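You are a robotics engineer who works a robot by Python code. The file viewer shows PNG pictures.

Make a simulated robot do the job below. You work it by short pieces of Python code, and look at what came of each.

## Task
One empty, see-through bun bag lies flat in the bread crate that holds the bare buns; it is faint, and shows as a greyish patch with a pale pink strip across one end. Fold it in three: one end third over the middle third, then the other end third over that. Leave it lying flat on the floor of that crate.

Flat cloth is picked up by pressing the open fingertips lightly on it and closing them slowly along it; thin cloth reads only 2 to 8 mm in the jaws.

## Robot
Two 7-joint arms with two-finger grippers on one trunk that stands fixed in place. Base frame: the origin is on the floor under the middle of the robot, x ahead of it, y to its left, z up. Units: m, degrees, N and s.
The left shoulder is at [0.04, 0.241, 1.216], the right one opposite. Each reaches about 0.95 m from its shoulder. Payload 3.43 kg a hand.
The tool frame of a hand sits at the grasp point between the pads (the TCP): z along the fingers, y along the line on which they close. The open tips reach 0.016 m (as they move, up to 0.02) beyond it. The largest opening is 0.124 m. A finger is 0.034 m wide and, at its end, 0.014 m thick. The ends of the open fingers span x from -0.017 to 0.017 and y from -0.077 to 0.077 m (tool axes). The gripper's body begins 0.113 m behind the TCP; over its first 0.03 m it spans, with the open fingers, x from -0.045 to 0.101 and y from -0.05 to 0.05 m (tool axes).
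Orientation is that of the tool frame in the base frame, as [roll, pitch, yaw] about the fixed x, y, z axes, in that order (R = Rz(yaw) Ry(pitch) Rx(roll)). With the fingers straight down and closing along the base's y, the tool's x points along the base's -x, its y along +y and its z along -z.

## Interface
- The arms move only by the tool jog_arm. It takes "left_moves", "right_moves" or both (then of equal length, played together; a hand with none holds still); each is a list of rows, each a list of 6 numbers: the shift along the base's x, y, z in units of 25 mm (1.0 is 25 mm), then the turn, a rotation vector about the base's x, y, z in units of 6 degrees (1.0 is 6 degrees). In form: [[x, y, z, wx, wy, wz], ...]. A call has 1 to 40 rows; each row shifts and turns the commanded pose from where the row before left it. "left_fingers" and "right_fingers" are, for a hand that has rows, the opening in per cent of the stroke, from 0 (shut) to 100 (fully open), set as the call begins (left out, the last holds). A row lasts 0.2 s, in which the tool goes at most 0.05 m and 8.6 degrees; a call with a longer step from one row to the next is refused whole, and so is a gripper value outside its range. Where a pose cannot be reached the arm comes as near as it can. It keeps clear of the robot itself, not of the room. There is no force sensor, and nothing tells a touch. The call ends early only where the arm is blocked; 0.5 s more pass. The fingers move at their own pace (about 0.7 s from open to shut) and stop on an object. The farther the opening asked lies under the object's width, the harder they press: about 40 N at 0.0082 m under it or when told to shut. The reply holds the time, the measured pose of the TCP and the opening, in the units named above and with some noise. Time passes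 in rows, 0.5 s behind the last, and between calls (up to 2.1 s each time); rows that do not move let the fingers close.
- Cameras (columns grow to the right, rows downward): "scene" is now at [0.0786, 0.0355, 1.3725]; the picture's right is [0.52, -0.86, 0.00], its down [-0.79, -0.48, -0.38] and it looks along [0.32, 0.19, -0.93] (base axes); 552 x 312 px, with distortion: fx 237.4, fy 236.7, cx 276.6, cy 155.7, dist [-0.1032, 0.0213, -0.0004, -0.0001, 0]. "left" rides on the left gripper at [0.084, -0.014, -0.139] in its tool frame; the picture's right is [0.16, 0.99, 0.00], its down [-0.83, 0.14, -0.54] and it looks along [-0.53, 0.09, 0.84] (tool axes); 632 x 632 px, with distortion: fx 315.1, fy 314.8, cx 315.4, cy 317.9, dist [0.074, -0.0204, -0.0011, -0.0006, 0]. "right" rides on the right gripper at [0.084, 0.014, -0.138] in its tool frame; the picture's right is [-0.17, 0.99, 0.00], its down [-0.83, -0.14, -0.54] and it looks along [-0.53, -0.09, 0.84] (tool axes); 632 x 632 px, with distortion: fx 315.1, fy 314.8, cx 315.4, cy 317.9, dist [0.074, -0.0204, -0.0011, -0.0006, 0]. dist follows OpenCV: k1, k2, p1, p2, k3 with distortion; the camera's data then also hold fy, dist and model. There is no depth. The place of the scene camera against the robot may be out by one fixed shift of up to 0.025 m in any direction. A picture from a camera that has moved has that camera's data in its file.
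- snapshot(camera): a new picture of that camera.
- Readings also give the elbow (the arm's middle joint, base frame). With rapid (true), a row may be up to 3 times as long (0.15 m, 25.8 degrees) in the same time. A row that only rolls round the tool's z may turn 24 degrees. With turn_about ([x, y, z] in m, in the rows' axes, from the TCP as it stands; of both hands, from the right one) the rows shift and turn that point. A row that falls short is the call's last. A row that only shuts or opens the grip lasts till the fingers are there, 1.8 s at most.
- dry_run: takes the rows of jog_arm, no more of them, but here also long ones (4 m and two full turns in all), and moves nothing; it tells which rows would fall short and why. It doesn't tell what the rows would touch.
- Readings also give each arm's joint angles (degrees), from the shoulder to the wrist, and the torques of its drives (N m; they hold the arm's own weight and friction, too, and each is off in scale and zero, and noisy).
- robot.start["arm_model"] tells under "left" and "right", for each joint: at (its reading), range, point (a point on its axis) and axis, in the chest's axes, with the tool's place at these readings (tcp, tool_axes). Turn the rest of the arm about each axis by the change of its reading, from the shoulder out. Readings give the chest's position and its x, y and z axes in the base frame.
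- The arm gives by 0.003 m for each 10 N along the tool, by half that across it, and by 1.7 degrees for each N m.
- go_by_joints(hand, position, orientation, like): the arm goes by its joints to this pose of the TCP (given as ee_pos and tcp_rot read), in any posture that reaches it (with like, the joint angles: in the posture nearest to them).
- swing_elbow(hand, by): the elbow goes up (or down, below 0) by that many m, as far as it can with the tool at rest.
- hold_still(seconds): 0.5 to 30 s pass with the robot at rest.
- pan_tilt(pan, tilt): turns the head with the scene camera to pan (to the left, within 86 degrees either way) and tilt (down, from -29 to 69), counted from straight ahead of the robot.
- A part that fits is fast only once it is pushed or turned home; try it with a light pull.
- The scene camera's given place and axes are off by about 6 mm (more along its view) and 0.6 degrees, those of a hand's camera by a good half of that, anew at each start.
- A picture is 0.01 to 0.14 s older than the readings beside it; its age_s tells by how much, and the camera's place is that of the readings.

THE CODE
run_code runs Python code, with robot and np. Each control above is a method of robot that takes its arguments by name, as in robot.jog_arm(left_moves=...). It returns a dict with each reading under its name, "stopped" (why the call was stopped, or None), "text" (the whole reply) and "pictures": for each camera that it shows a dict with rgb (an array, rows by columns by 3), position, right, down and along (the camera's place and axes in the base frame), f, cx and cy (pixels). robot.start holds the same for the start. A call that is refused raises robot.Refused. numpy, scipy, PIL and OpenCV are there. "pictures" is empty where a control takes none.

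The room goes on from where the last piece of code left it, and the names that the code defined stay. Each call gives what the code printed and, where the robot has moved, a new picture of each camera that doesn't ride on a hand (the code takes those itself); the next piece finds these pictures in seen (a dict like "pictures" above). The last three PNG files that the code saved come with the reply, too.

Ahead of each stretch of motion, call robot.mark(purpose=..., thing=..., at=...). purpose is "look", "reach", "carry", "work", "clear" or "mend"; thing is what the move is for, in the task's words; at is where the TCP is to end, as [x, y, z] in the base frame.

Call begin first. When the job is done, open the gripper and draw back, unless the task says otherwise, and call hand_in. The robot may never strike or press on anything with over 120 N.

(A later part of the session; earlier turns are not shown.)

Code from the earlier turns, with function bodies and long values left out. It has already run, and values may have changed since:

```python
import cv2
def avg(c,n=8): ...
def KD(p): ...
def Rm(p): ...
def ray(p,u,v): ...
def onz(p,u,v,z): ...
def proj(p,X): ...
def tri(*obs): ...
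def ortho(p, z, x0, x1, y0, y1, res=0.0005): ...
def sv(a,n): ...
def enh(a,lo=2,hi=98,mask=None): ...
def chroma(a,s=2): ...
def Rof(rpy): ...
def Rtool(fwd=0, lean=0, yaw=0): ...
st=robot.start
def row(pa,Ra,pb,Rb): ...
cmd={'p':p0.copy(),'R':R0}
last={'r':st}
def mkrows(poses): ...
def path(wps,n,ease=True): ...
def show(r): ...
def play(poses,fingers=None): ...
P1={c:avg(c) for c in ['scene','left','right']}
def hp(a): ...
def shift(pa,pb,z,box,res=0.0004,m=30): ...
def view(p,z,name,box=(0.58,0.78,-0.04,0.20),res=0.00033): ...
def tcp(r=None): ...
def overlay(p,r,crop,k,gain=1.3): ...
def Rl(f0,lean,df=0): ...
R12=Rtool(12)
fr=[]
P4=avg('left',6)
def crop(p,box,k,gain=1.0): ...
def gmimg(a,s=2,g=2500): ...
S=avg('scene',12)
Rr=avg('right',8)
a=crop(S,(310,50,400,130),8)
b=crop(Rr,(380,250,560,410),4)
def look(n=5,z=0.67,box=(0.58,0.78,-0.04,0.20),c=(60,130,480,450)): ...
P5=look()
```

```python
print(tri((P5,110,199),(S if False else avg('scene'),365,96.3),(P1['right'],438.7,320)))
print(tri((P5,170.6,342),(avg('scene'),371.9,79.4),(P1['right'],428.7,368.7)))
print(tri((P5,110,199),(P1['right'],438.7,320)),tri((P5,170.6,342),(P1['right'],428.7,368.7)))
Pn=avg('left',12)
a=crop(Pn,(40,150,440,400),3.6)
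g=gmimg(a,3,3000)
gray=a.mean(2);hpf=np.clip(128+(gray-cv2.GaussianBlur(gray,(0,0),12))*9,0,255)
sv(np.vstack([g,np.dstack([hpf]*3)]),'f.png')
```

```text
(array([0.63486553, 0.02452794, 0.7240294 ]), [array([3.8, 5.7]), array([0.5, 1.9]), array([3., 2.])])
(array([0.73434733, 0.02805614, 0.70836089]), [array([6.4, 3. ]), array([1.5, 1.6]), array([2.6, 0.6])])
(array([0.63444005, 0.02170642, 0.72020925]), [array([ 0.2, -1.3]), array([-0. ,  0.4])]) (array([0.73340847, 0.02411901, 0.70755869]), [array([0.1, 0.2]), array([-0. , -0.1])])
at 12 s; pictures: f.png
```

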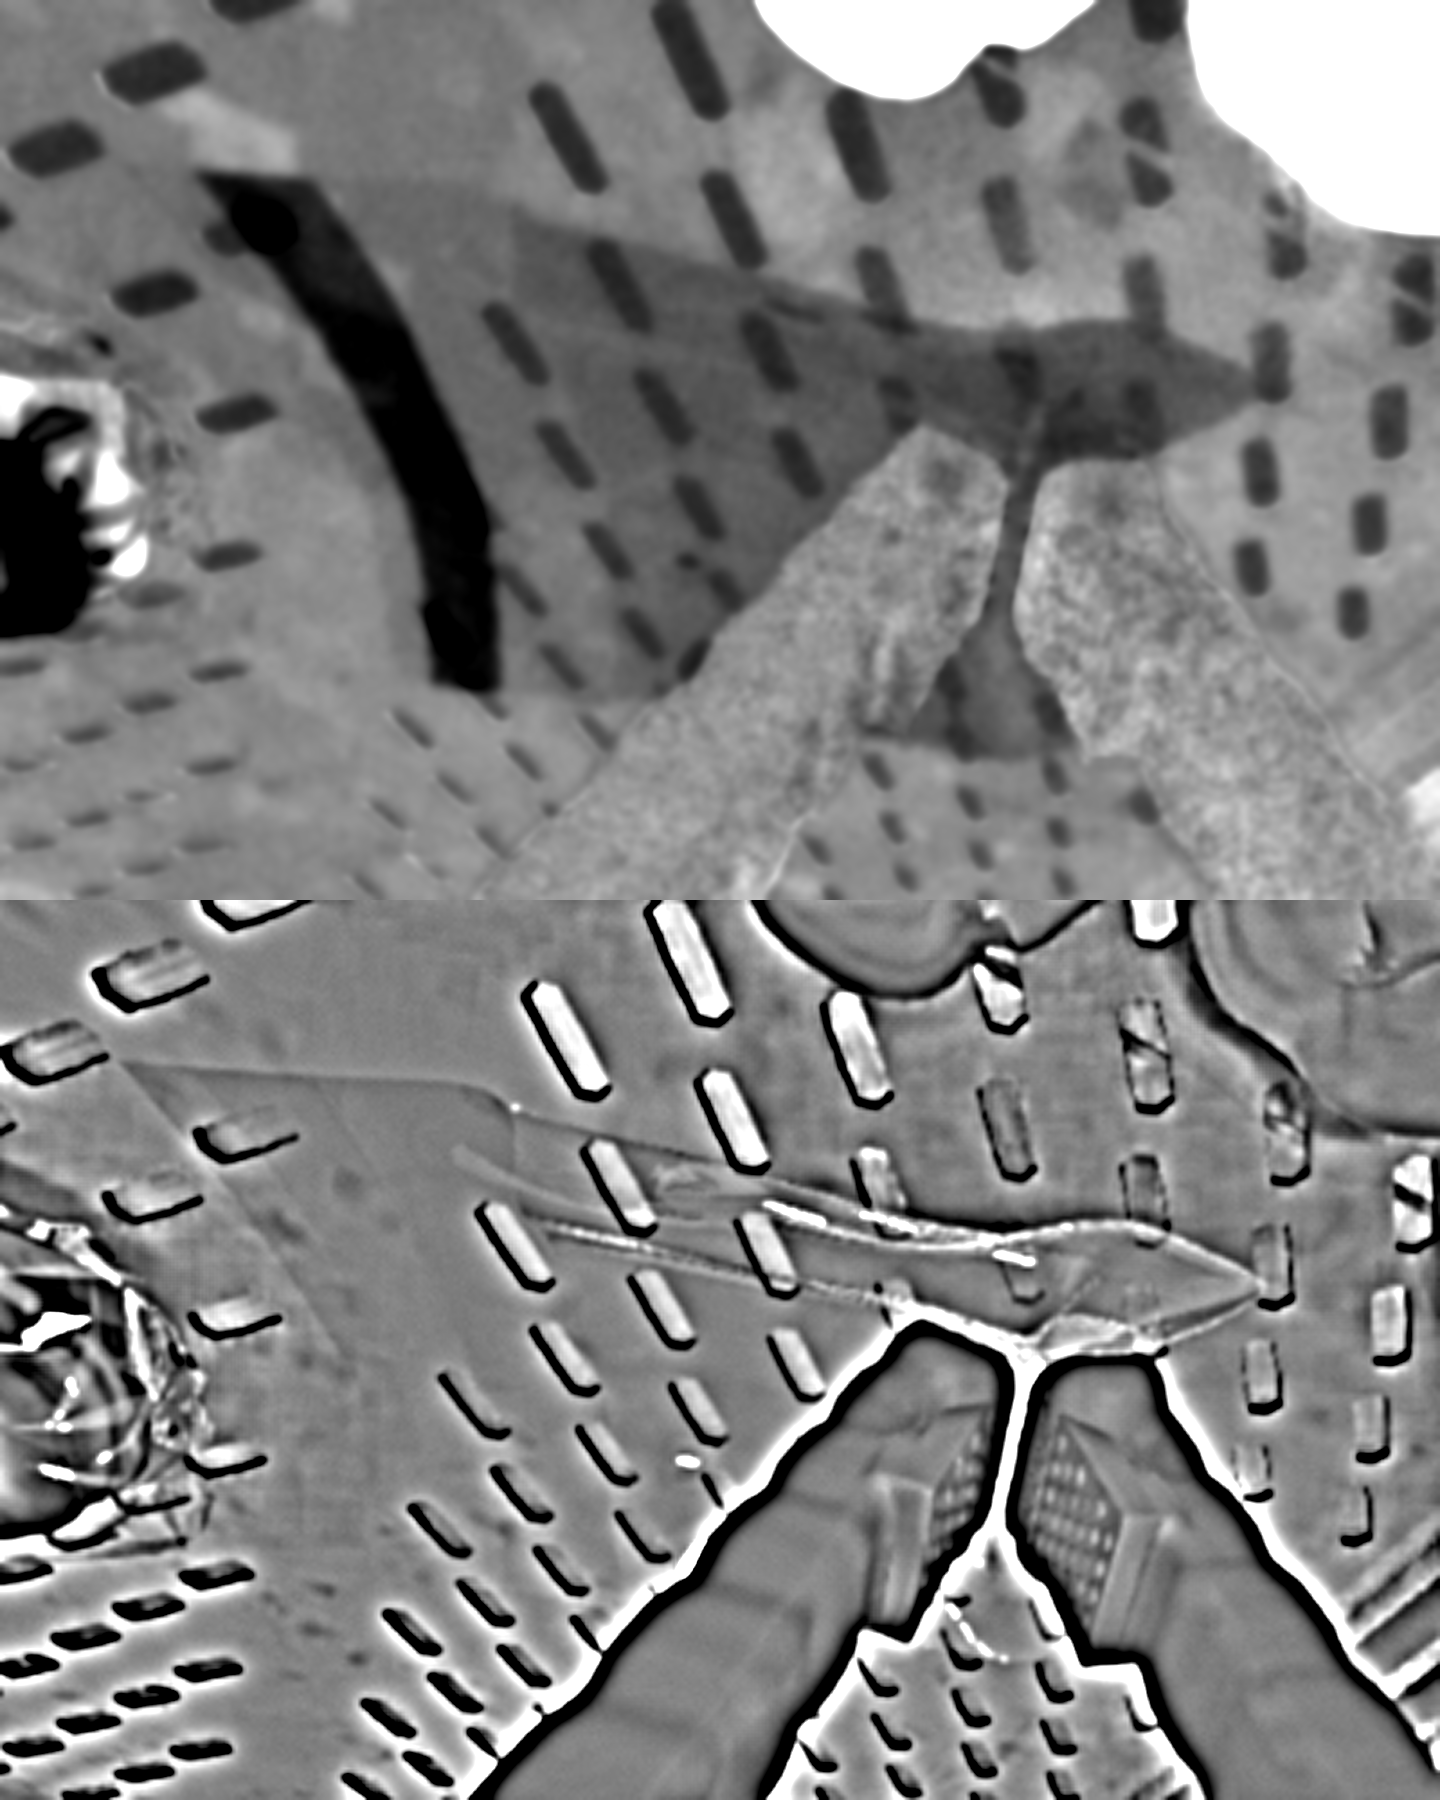

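```python
C={'left':cmd,'right':{'p':np.array(st['right_ee_pos']),'R':Rof(st['right_tcp_rot'])}}
def path2(h,wps,n,ease=True):
    global cmd
    old=cmd;cmd=C[h]
    try: return path(wps,n,ease)
    finally: cmd=old
def rows2(h,poses):
    rows=[];p,R=C[h]['p'],C[h]['R']
    for q,S_ in poses:
        rows.append([float(v) for v in row(p,R,q,S_)]);p,R=np.array(q,float),S_
    return rows
def show2(r,hs=('left','right')):
    print('t',r['time_s'],'stopped',r['stopped'])
    for h in hs:
        e=np.degrees((Rof(r[h+'_tcp_rot'])*C[h]['R'].inv()).as_rotvec())
        print(' ',h,r[h+'_ee_pos'],'err mm',((np.array(r[h+'_ee_pos'])-C[h]['p'])*1000).round(1),'rot err',e.round(1),'open',r[h+'_opening'],'tau',r[h+'_joint torques'][:4],'q',r[h+'_joint angles'],'elb',r[h+'_elbow'])
def go(left=None,right=None,n=5,lf=None,rf=None,dry=False,ease=True,raw=False):
    kw={};ps={}
    for h,w,f in (('left',left,lf),('right',right,rf)):
        if w is None and f is None: continue
        if w is None: ps[h]=[(C[h]['p'].copy(),C[h]['R'])]*n
        else: ps[h]=w if raw else path2(h,w,n,ease)
        kw[h+'_moves']=rows2(h,ps[h])
        if f is not None and not dry: kw[h+'_fingers']=f
    if dry:
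        t=robot.dry_run(**kw)['text'];print(t);return t
    r=robot.jog_arm(**kw)
    for h in ps: C[h]['p'],C[h]['R']=np.array(ps[h][-1][0],float),ps[h][-1][1]
    last['r']=r;show2(r,tuple(ps));return r
L=[([0.675,0.10,0.748],Rtool(12,-20))]
Rw=[([0.60,-0.09,0.89],Rtool(5,25,2)),([0.676,-0.035,0.79],Rtool(8,45))]
go(L,Rw,n=12,dry=True)
```

```text
every row is in reach
at 12 s; pictures: scene
```

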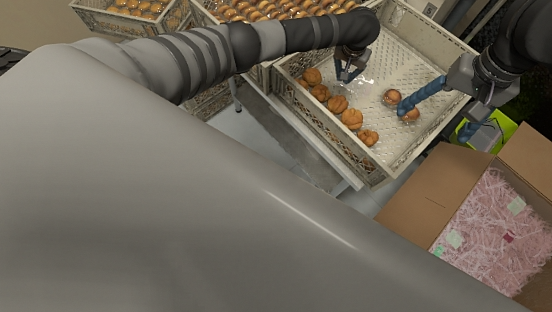

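```python
robot.mark(purpose='reach',thing='pink end of the bun bag',at=[0.676,-0.035,0.79])
r=go(L,Rw,n=12,rf=40)
def both(n=6,cl=(40,100,480,460),cr=(152,100,592,460),k=2.0):
    A=avg('left',n);B=avg('right',n)
    a=crop(A,cl,k,1.1);b=crop(B,cr,k,1.0)
    sv(np.vstack([np.hstack([a,b]),np.hstack([gmimg(a,2),gmimg(b,2)])]),'b.png')
    return A,B
A,B=both()
sv(cv2.resize(B['rgb'],None,fx=1.6,fy=1.6),'r.png')
```

```text
t 14.7 stopped None
  left [0.6759, 0.0992, 0.7493] err mm [ 0.9 -0.8  1.3] rot err [ 0. -0.  0.] open 0.0013 tau [25.26, 2.4, 8.5, 6.41] q [52.3, 19.2, -57.1, 60.7, 83.8, -78.2, 53.7] elb [0.3314, 0.338, 1.0128]
  right [0.6763, -0.035, 0.7908] err mm [0.3 0.  0.8] rot err [-0.2 -0.   0.1] open 0.05 tau [23.36, 1.09, 6.31, 6.02] q [52.9, 17.7, -54.4, 52.8, 109.9, -71.0, 35.5] elb [0.3326, -0.3295, 1.0154]
at 15 s; pictures: scene, b.png, r.png
```

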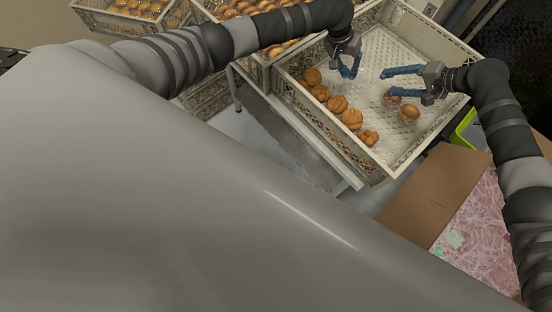

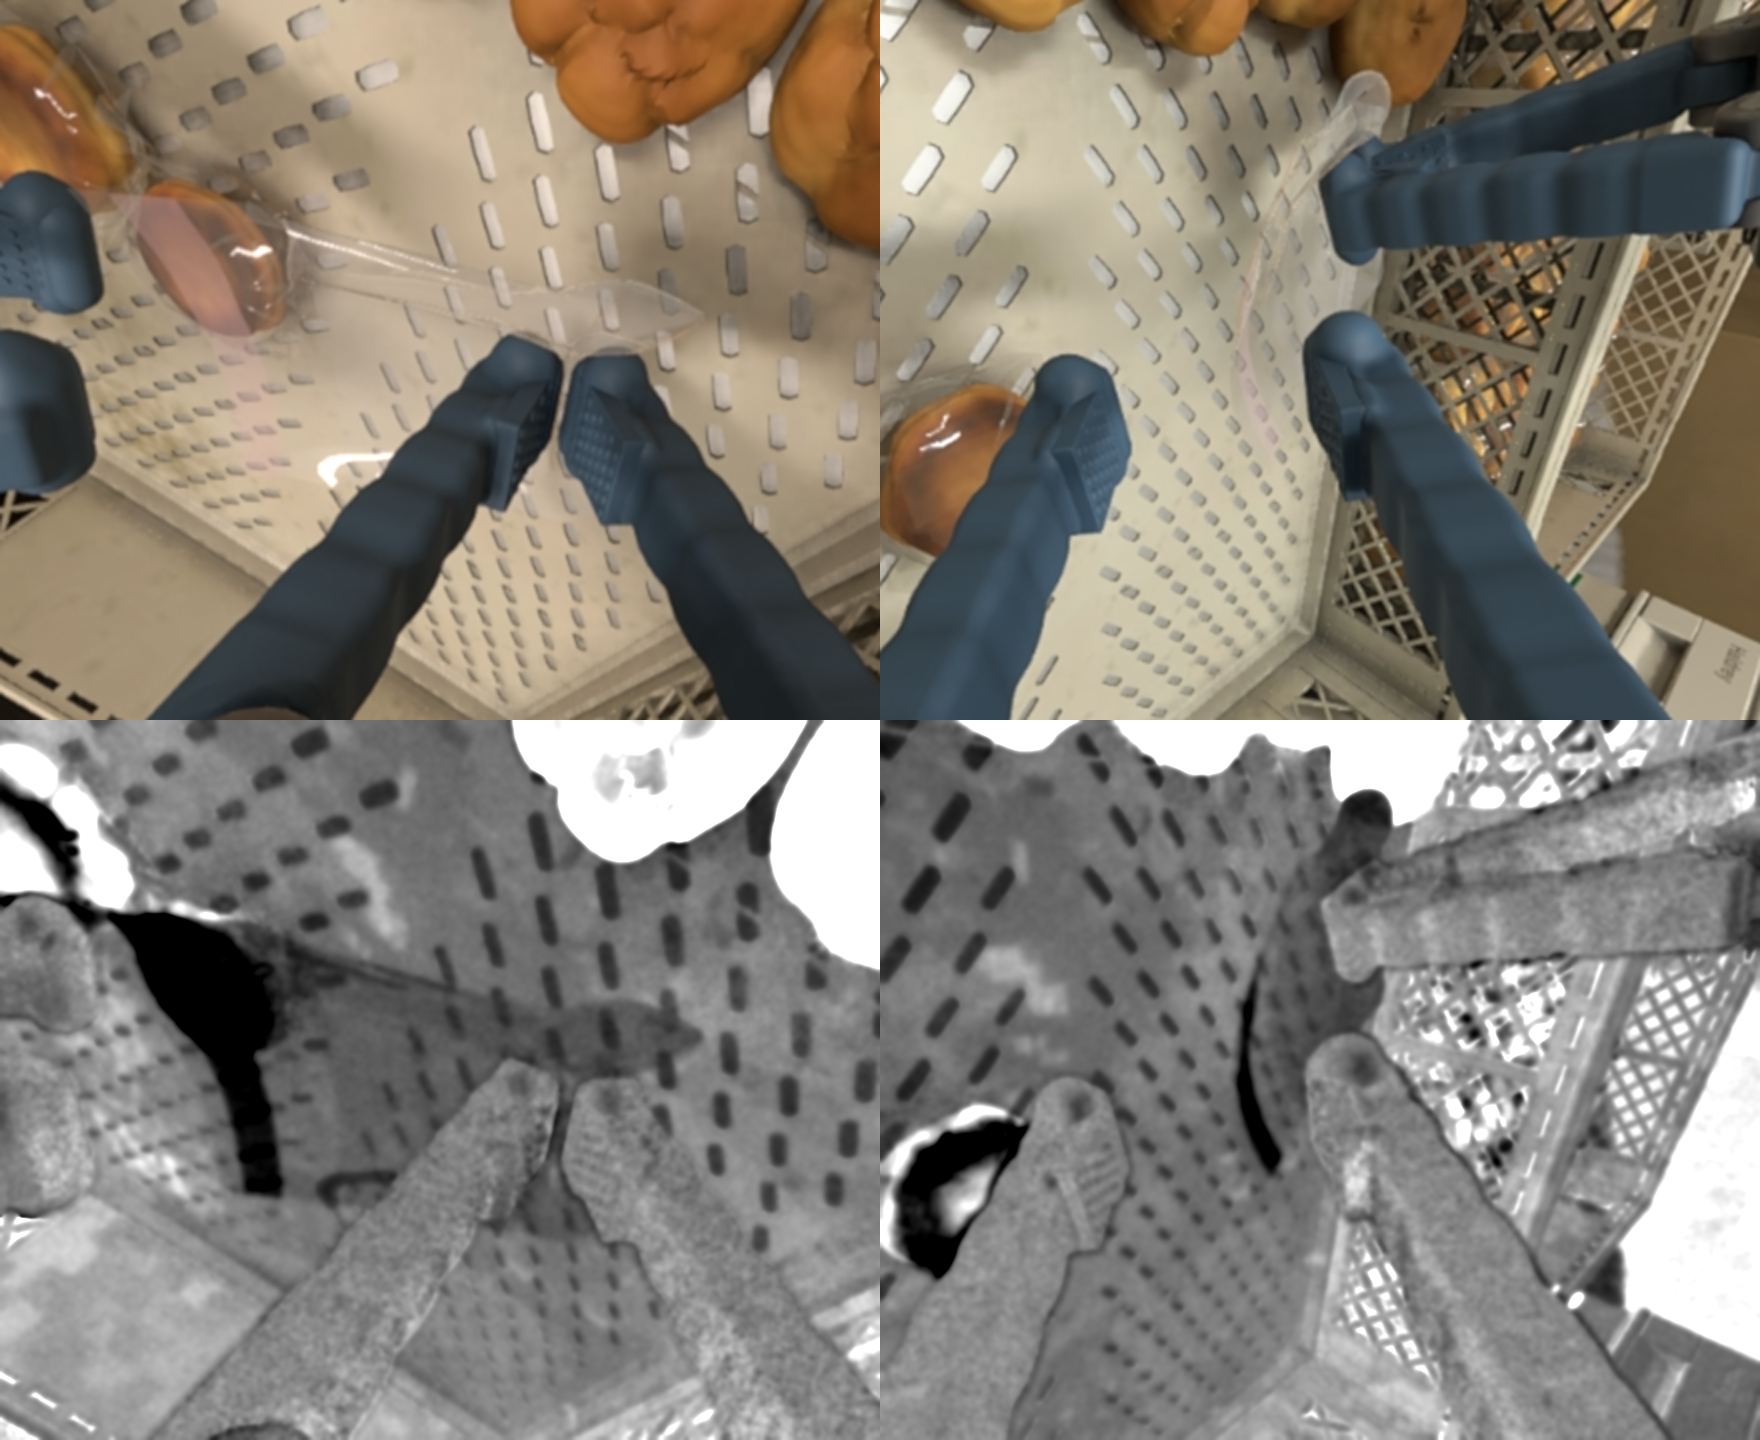

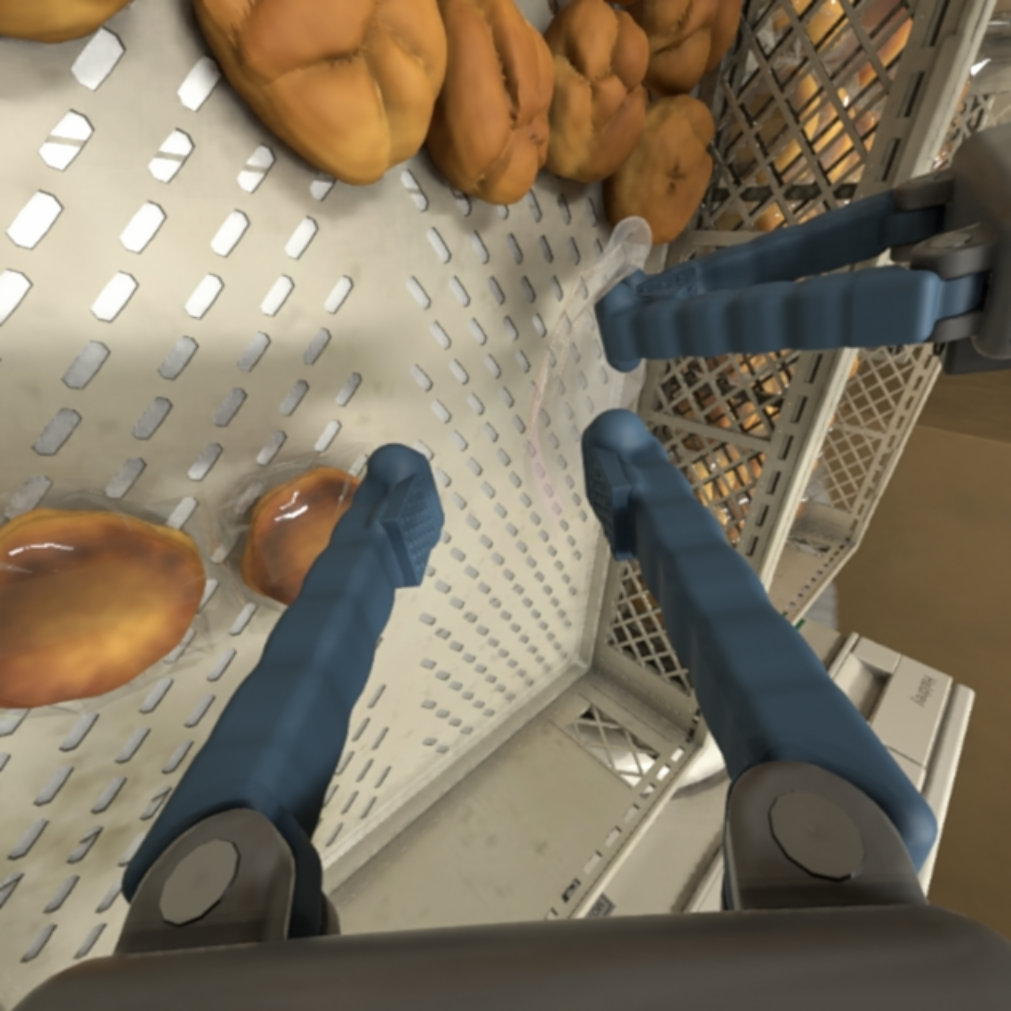

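```python
print('far',tri((A,172.5,335),(B,349.5,322.5)))
for uvL in [(130,225),(145,245),(157.5,260),(165,290)]:
    best=min(((np.abs(np.array(tri((A,*uvL),(B,152+(u-880)/2,100+(v-720)/2))[1])).sum(),u,v) for v,u in zip(np.linspace(970,1170,41),np.interp(np.linspace(970,1170,41),[970,1020,1080,1130,1170],[1256,1246,1243,1254,1274]))))
    print(uvL,best,tri((A,*uvL),(B,152+(best[1]-880)/2,100+(best[2]-720)/2))[0])
def intool(p,u,v,h,zt,r=None):
    r=r or last['r'];t=np.array(r[h+'_ee_pos']);R=Rof(r[h+'_tcp_rot'])
    o=R.inv().apply(p['position']-t);d=R.inv().apply(ray(p,u,v));return o+d*(zt-o[2])/d[2]
print('R tips',intool(B,397/1.6,475/1.6,'right',0.009),intool(B,617/1.6,440/1.6,'right',0.009))
print('L tips',intool(A,40+530/2,100+365/2,'left',0.009),intool(A,40+605/2,100+378/2,'left',0.009))
```

```text
far (array([0.73194471, 0.01388192, 0.76300237]), [array([-2.2,  5. ]), array([-3.4, -3.1])])
(130, 225) (np.float64(13.0), np.float64(1256.0), np.float64(970.0)) [0.65175878 0.0117532  0.7685184 ]
(145, 245) (np.float64(0.1), np.float64(1254.0), np.float64(980.0)) [0.65940751 0.01545765 0.76541124]
(157.5, 260) (np.float64(0.8), np.float64(1248.0), np.float64(1010.0)) [0.67063333 0.01582128 0.76077685]
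(165, 290) (np.float64(0.8999999999999999), np.float64(1243.25), np.float64(1075.0)) [0.69465112 0.0126264  0.75747344]
R tips [ 0.00983089 -0.03526179  0.009     ] [0.01044307 0.03751542 0.009     ]
L tips [ 0.01284156 -0.00669617  0.009     ] [0.01235413 0.01314669 0.009     ]
at 15 s; pictures: none, as the robot has not moved
```

```python
robot.mark(purpose='reach',thing='pink end of the bun bag',at=[0.681,0.014,0.762])
r=go(None,[([0.681,0.014,0.762],Rtool(8,45))],n=5)
r=go(n=1,rf=0)
A,B=both()
```

```text
t 16.2 stopped None
  right [0.68, 0.0141, 0.7634] err mm [-1.   0.1  1.4] rot err [-0.2 -0.  -0. ] open 0.05 tau [24.24, -1.14, 5.14, 5.73] q [53.3, 9.6, -54.5, 43.1, 107.0, -67.3, 31.1] elb [0.3463, -0.2783, 1.0122]
t 17.7 stopped None
  right [0.68, 0.0145, 0.7631] err mm [-1.   0.5  1.1] rot err [-0.2 -0.  -0. ] open 0.0019 tau [24.39, -0.39, 5.31, 5.98] q [53.3, 9.6, -54.6, 43.1, 107.0, -67.2, 31.1] elb [0.3463, -0.2783, 1.0122]
at 18 s; pictures: scene, b.png
```

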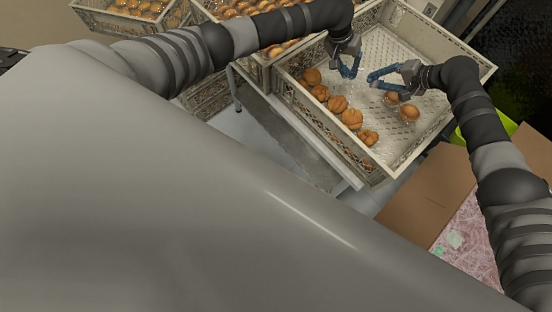

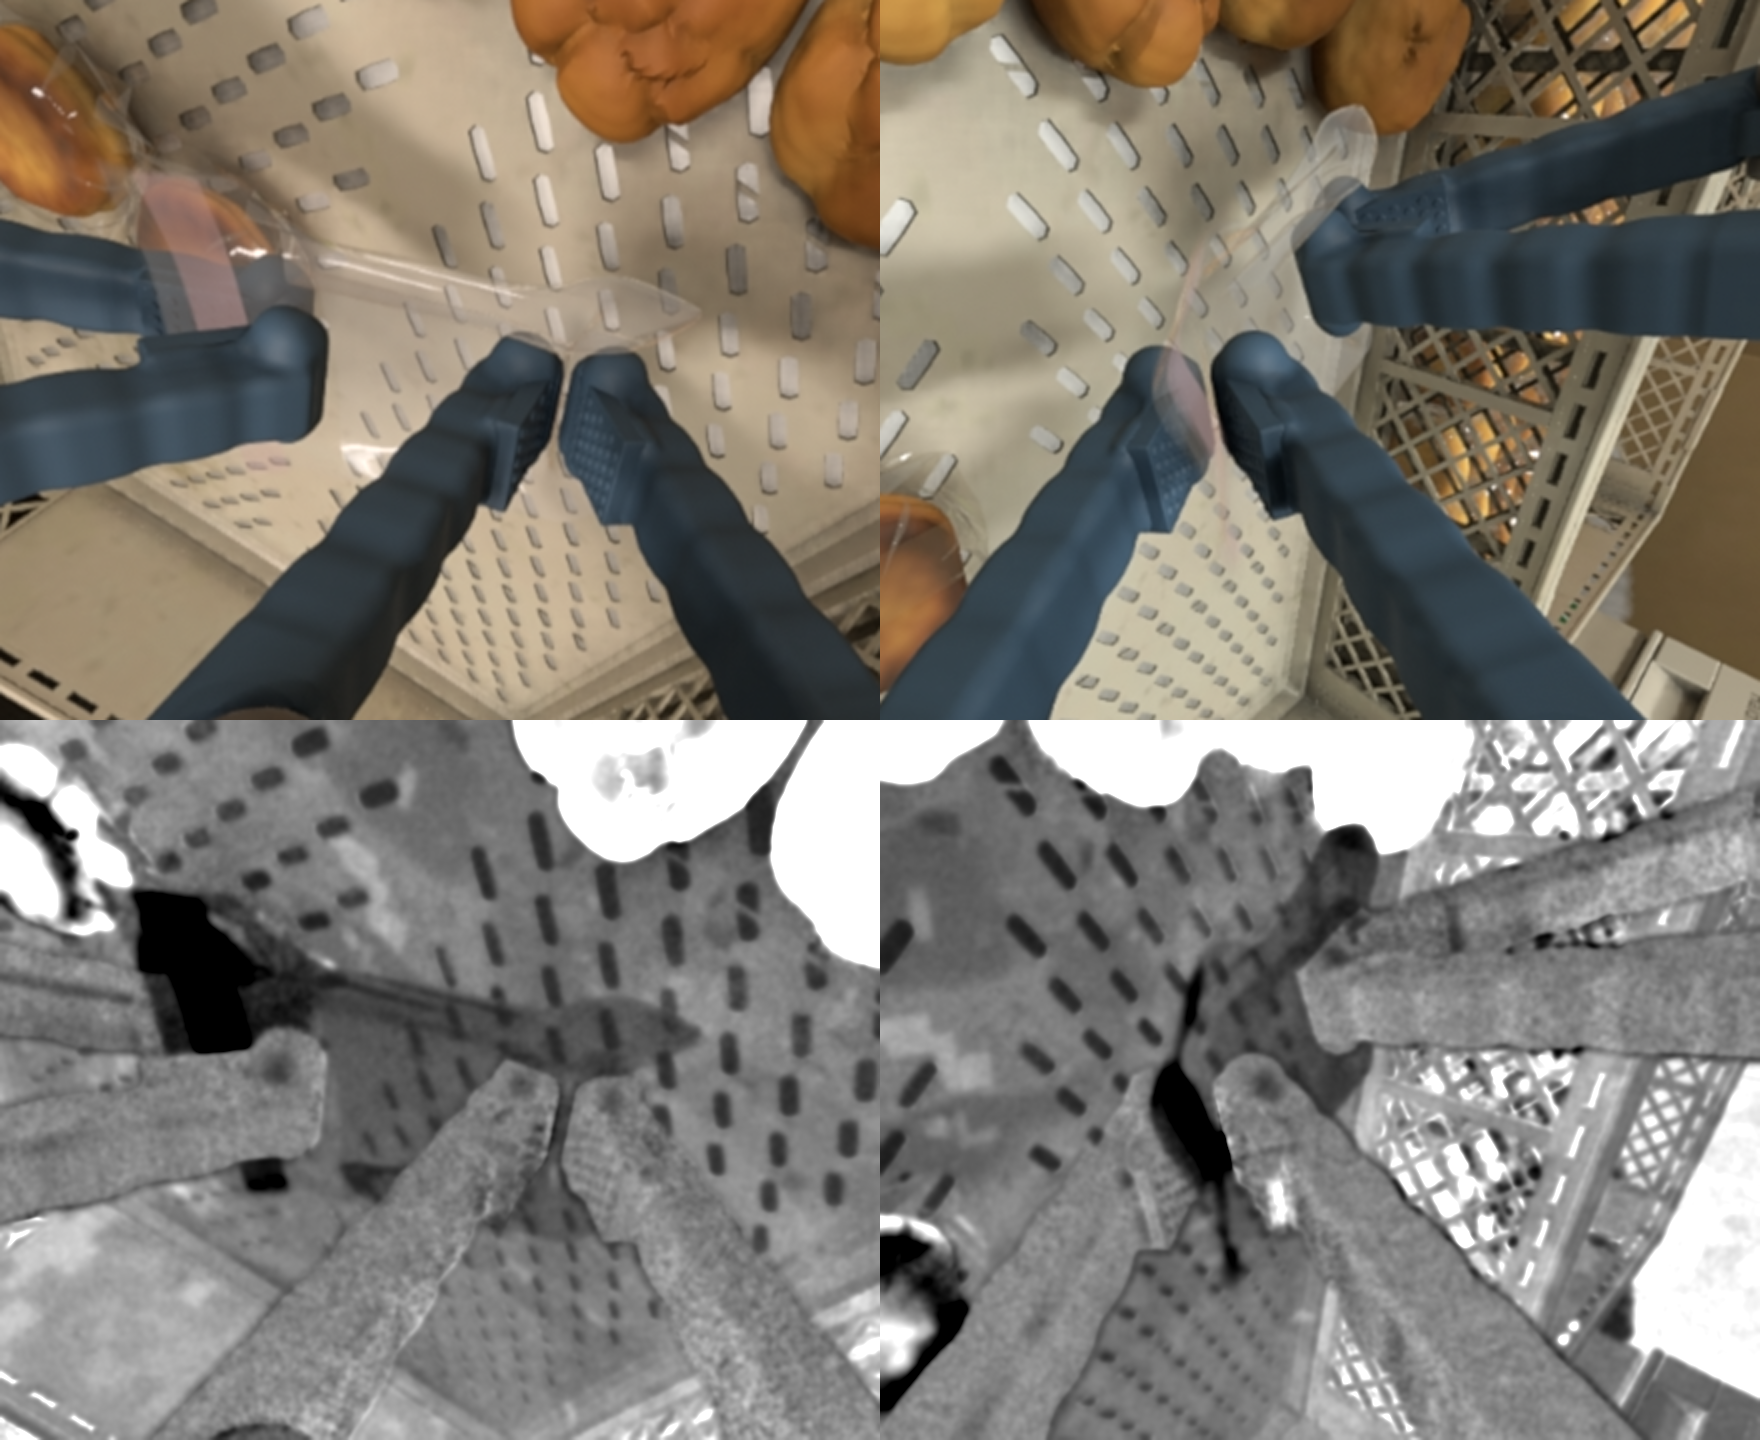

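```python
robot.mark(purpose='clear',thing='plain end of the bun bag',at=[0.675,0.103,0.756])
r=go([([0.675,0.103,0.756],Rtool(12,-20))],n=4,lf=30)
A,B=both()
```

```text
t 19.3 stopped None
  left [0.6766, 0.1026, 0.7585] err mm [ 1.6 -0.4  2.5] rot err [ 0. -0.  0.] open 0.0375 tau [26.12, 2.57, 8.71, 6.83] q [52.7, 19.8, -56.9, 61.7, 84.5, -79.3, 54.5] elb [0.3324, 0.3437, 1.0173]
at 20 s; pictures: scene, b.png
```

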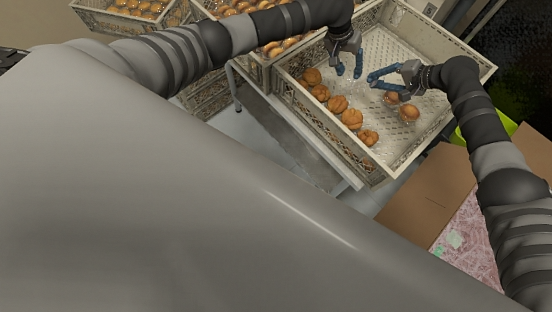

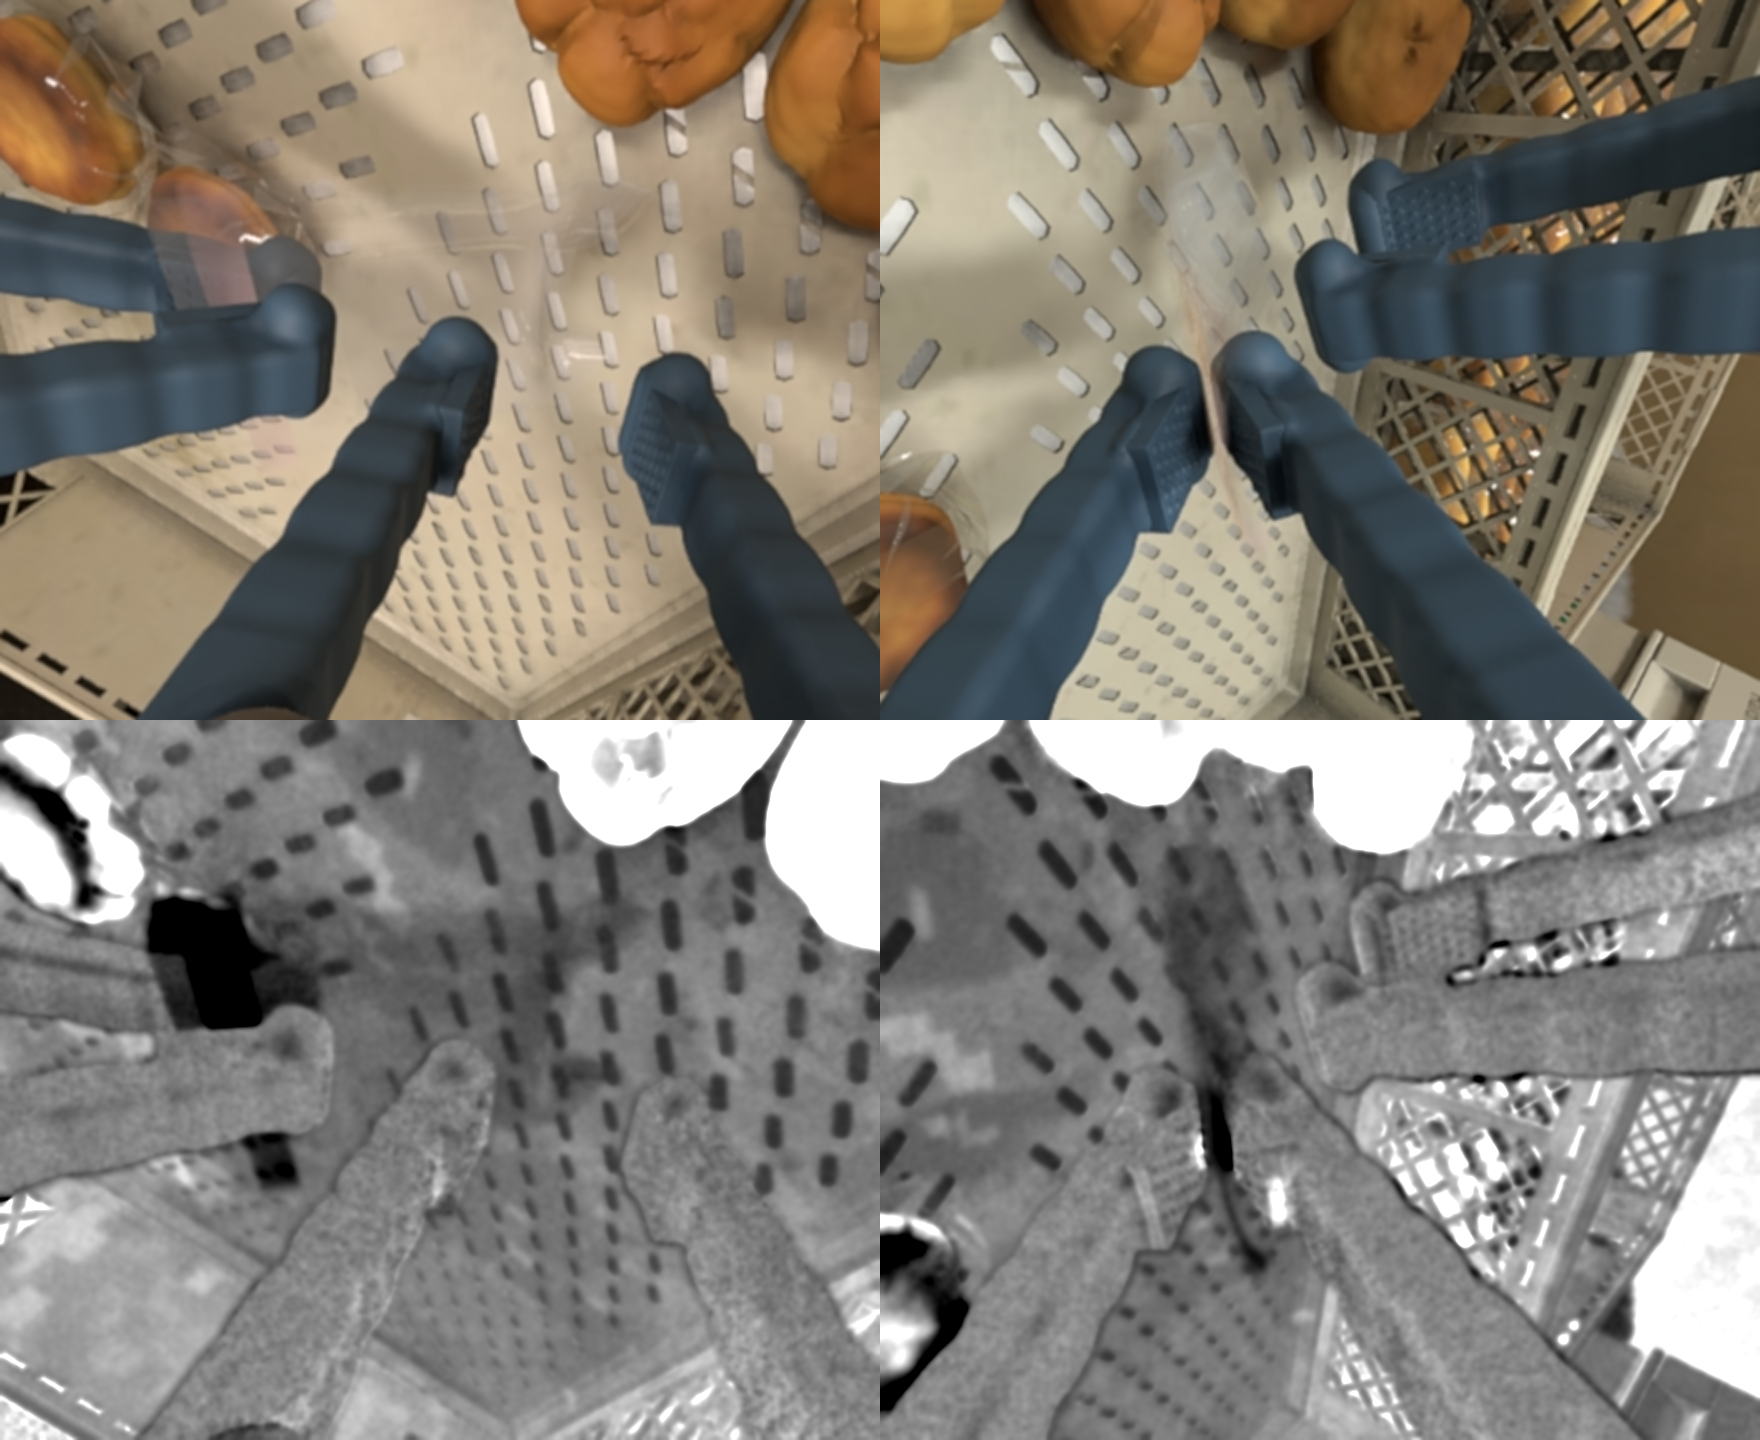

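```python
def hpimg(a,s=14,g=7):
    gray=a.mean(2);return np.dstack([np.clip(128+(gray-cv2.GaussianBlur(gray,(0,0),s))*g,0,255)]*3)
def con(a,g=2.2):
    m=np.median(a.reshape(-1,3),0);return np.clip((a-m)*g+150,0,255)
A=avg('left',16);B=avg('right',16)
a=crop(A,(100,160,400,380),4);b=crop(B,(250,150,400,370),4)
sv(np.vstack([np.hstack([con(a,3),con(b,3)]),np.hstack([hpimg(a),hpimg(b)])]),'f.png')
```

```text
at 23 s; pictures: f.png
```

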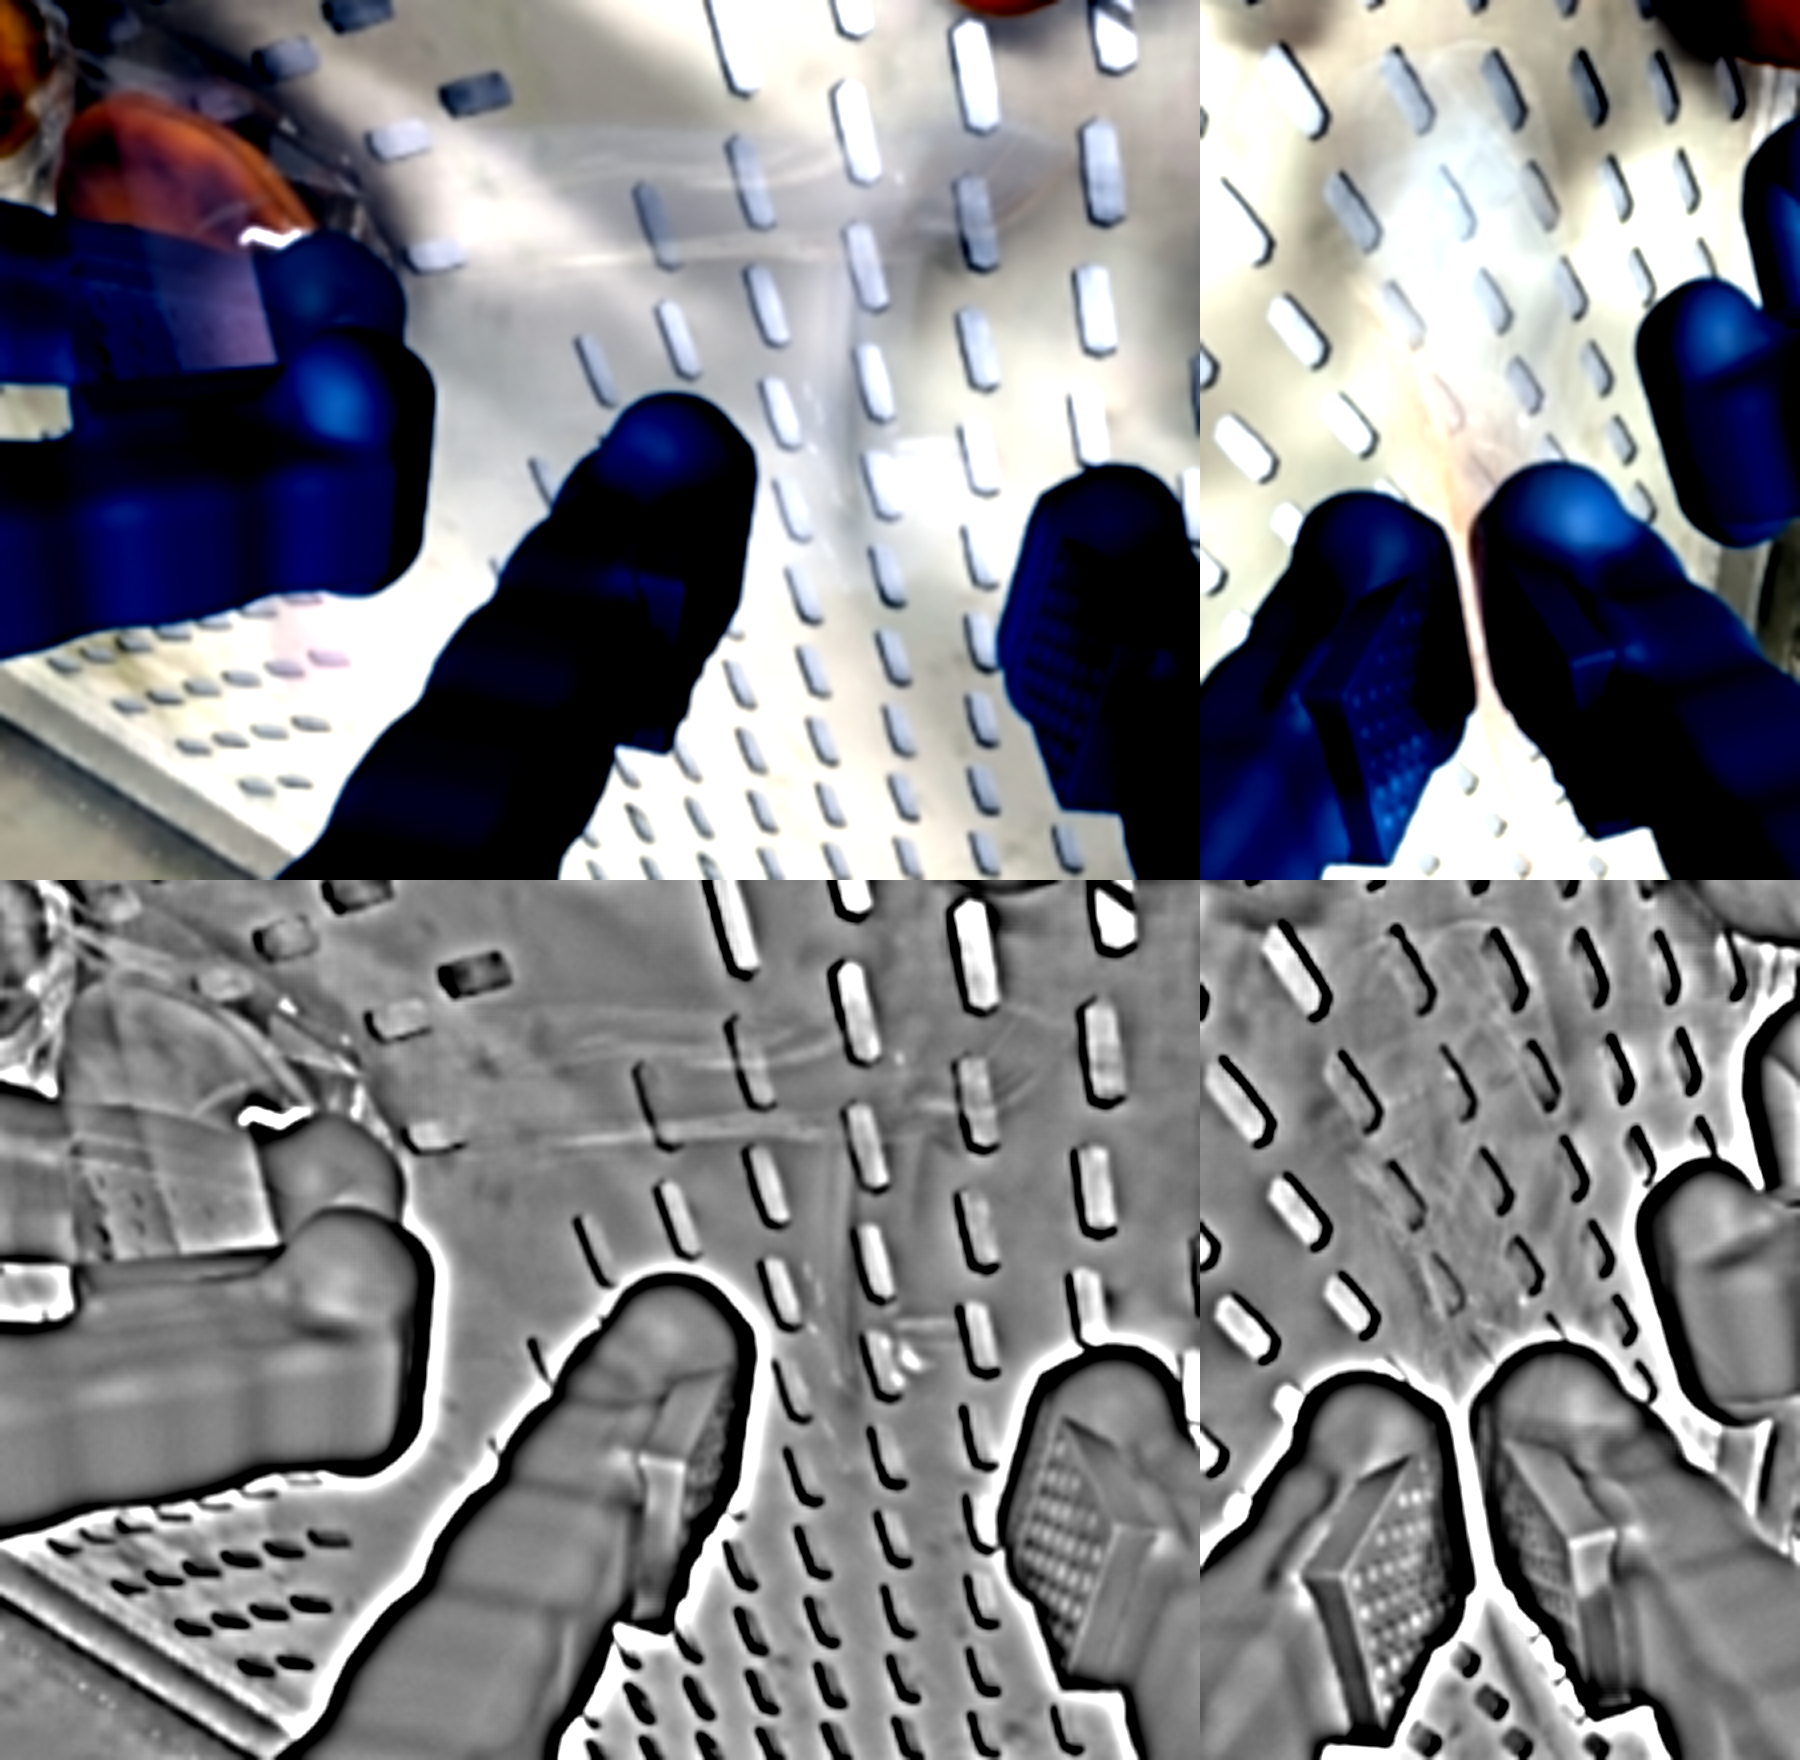

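```python
def epi(pa,u,v,pb,zs):
    return [(round(z,3),onz(pa,u,v,z).round(3).tolist(),proj(pb,onz(pa,u,v,z)).round(0).tolist()) for z in zs]
for e in epi(A,368.7,196,B,np.arange(0.67,0.74,0.01)): print(e)
print()
for e in epi(A,325,262,B,np.arange(0.67,0.74,0.01)): print(e)
a=crop(A,(100,130,420,400),3.5);b=crop(B,(250,130,400,400),3.5)
def brimg(a,s=2,g=1100):
    br,gm=chroma(np.maximum(a,1),s);return np.dstack([np.clip(128+(br-np.median(br))*g,0,255)]*3)
sv(np.vstack([np.hstack([gmimg(a,3,4500),gmimg(b,3,4500)]),np.hstack([brimg(a),brimg(b)])]),'f.png')
S=avg('scene',16);a=crop(S,(320,50,400,120),10);sv(np.hstack([a,gmimg(a,5,3500)]),'o.png')
```

```text
(np.float64(0.67), [0.647, 0.099, 0.67], [298.0, 171.0])
(np.float64(0.68), [0.643, 0.1, 0.68], [308.0, 166.0])
(np.float64(0.69), [0.639, 0.102, 0.69], [319.0, 160.0])
(np.float64(0.7), [0.635, 0.103, 0.7], [330.0, 153.0])
(np.float64(0.71), [0.631, 0.105, 0.71], [342.0, 146.0])
(np.float64(0.72), [0.627, 0.106, 0.72], [355.0, 139.0])
(np.float64(0.73), [0.623, 0.108, 0.73], [370.0, 130.0])

(np.float64(0.67), [0.706, 0.08, 0.67], [297.0, 253.0])
(np.float64(0.68), [0.699, 0.083, 0.68], [305.0, 247.0])
(np.float64(0.69), [0.692, 0.085, 0.69], [315.0, 240.0])
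(np.float64(0.7), [0.685, 0.087, 0.7], [325.0, 233.0])
(np.float64(0.71), [0.678, 0.09, 0.71], [336.0, 226.0])
(np.float64(0.72), [0.671, 0.092, 0.72], [348.0, 218.0])
(np.float64(0.73), [0.664, 0.095, 0.73], [361.0, 209.0])
at 25 s; pictures: f.png, o.png
```

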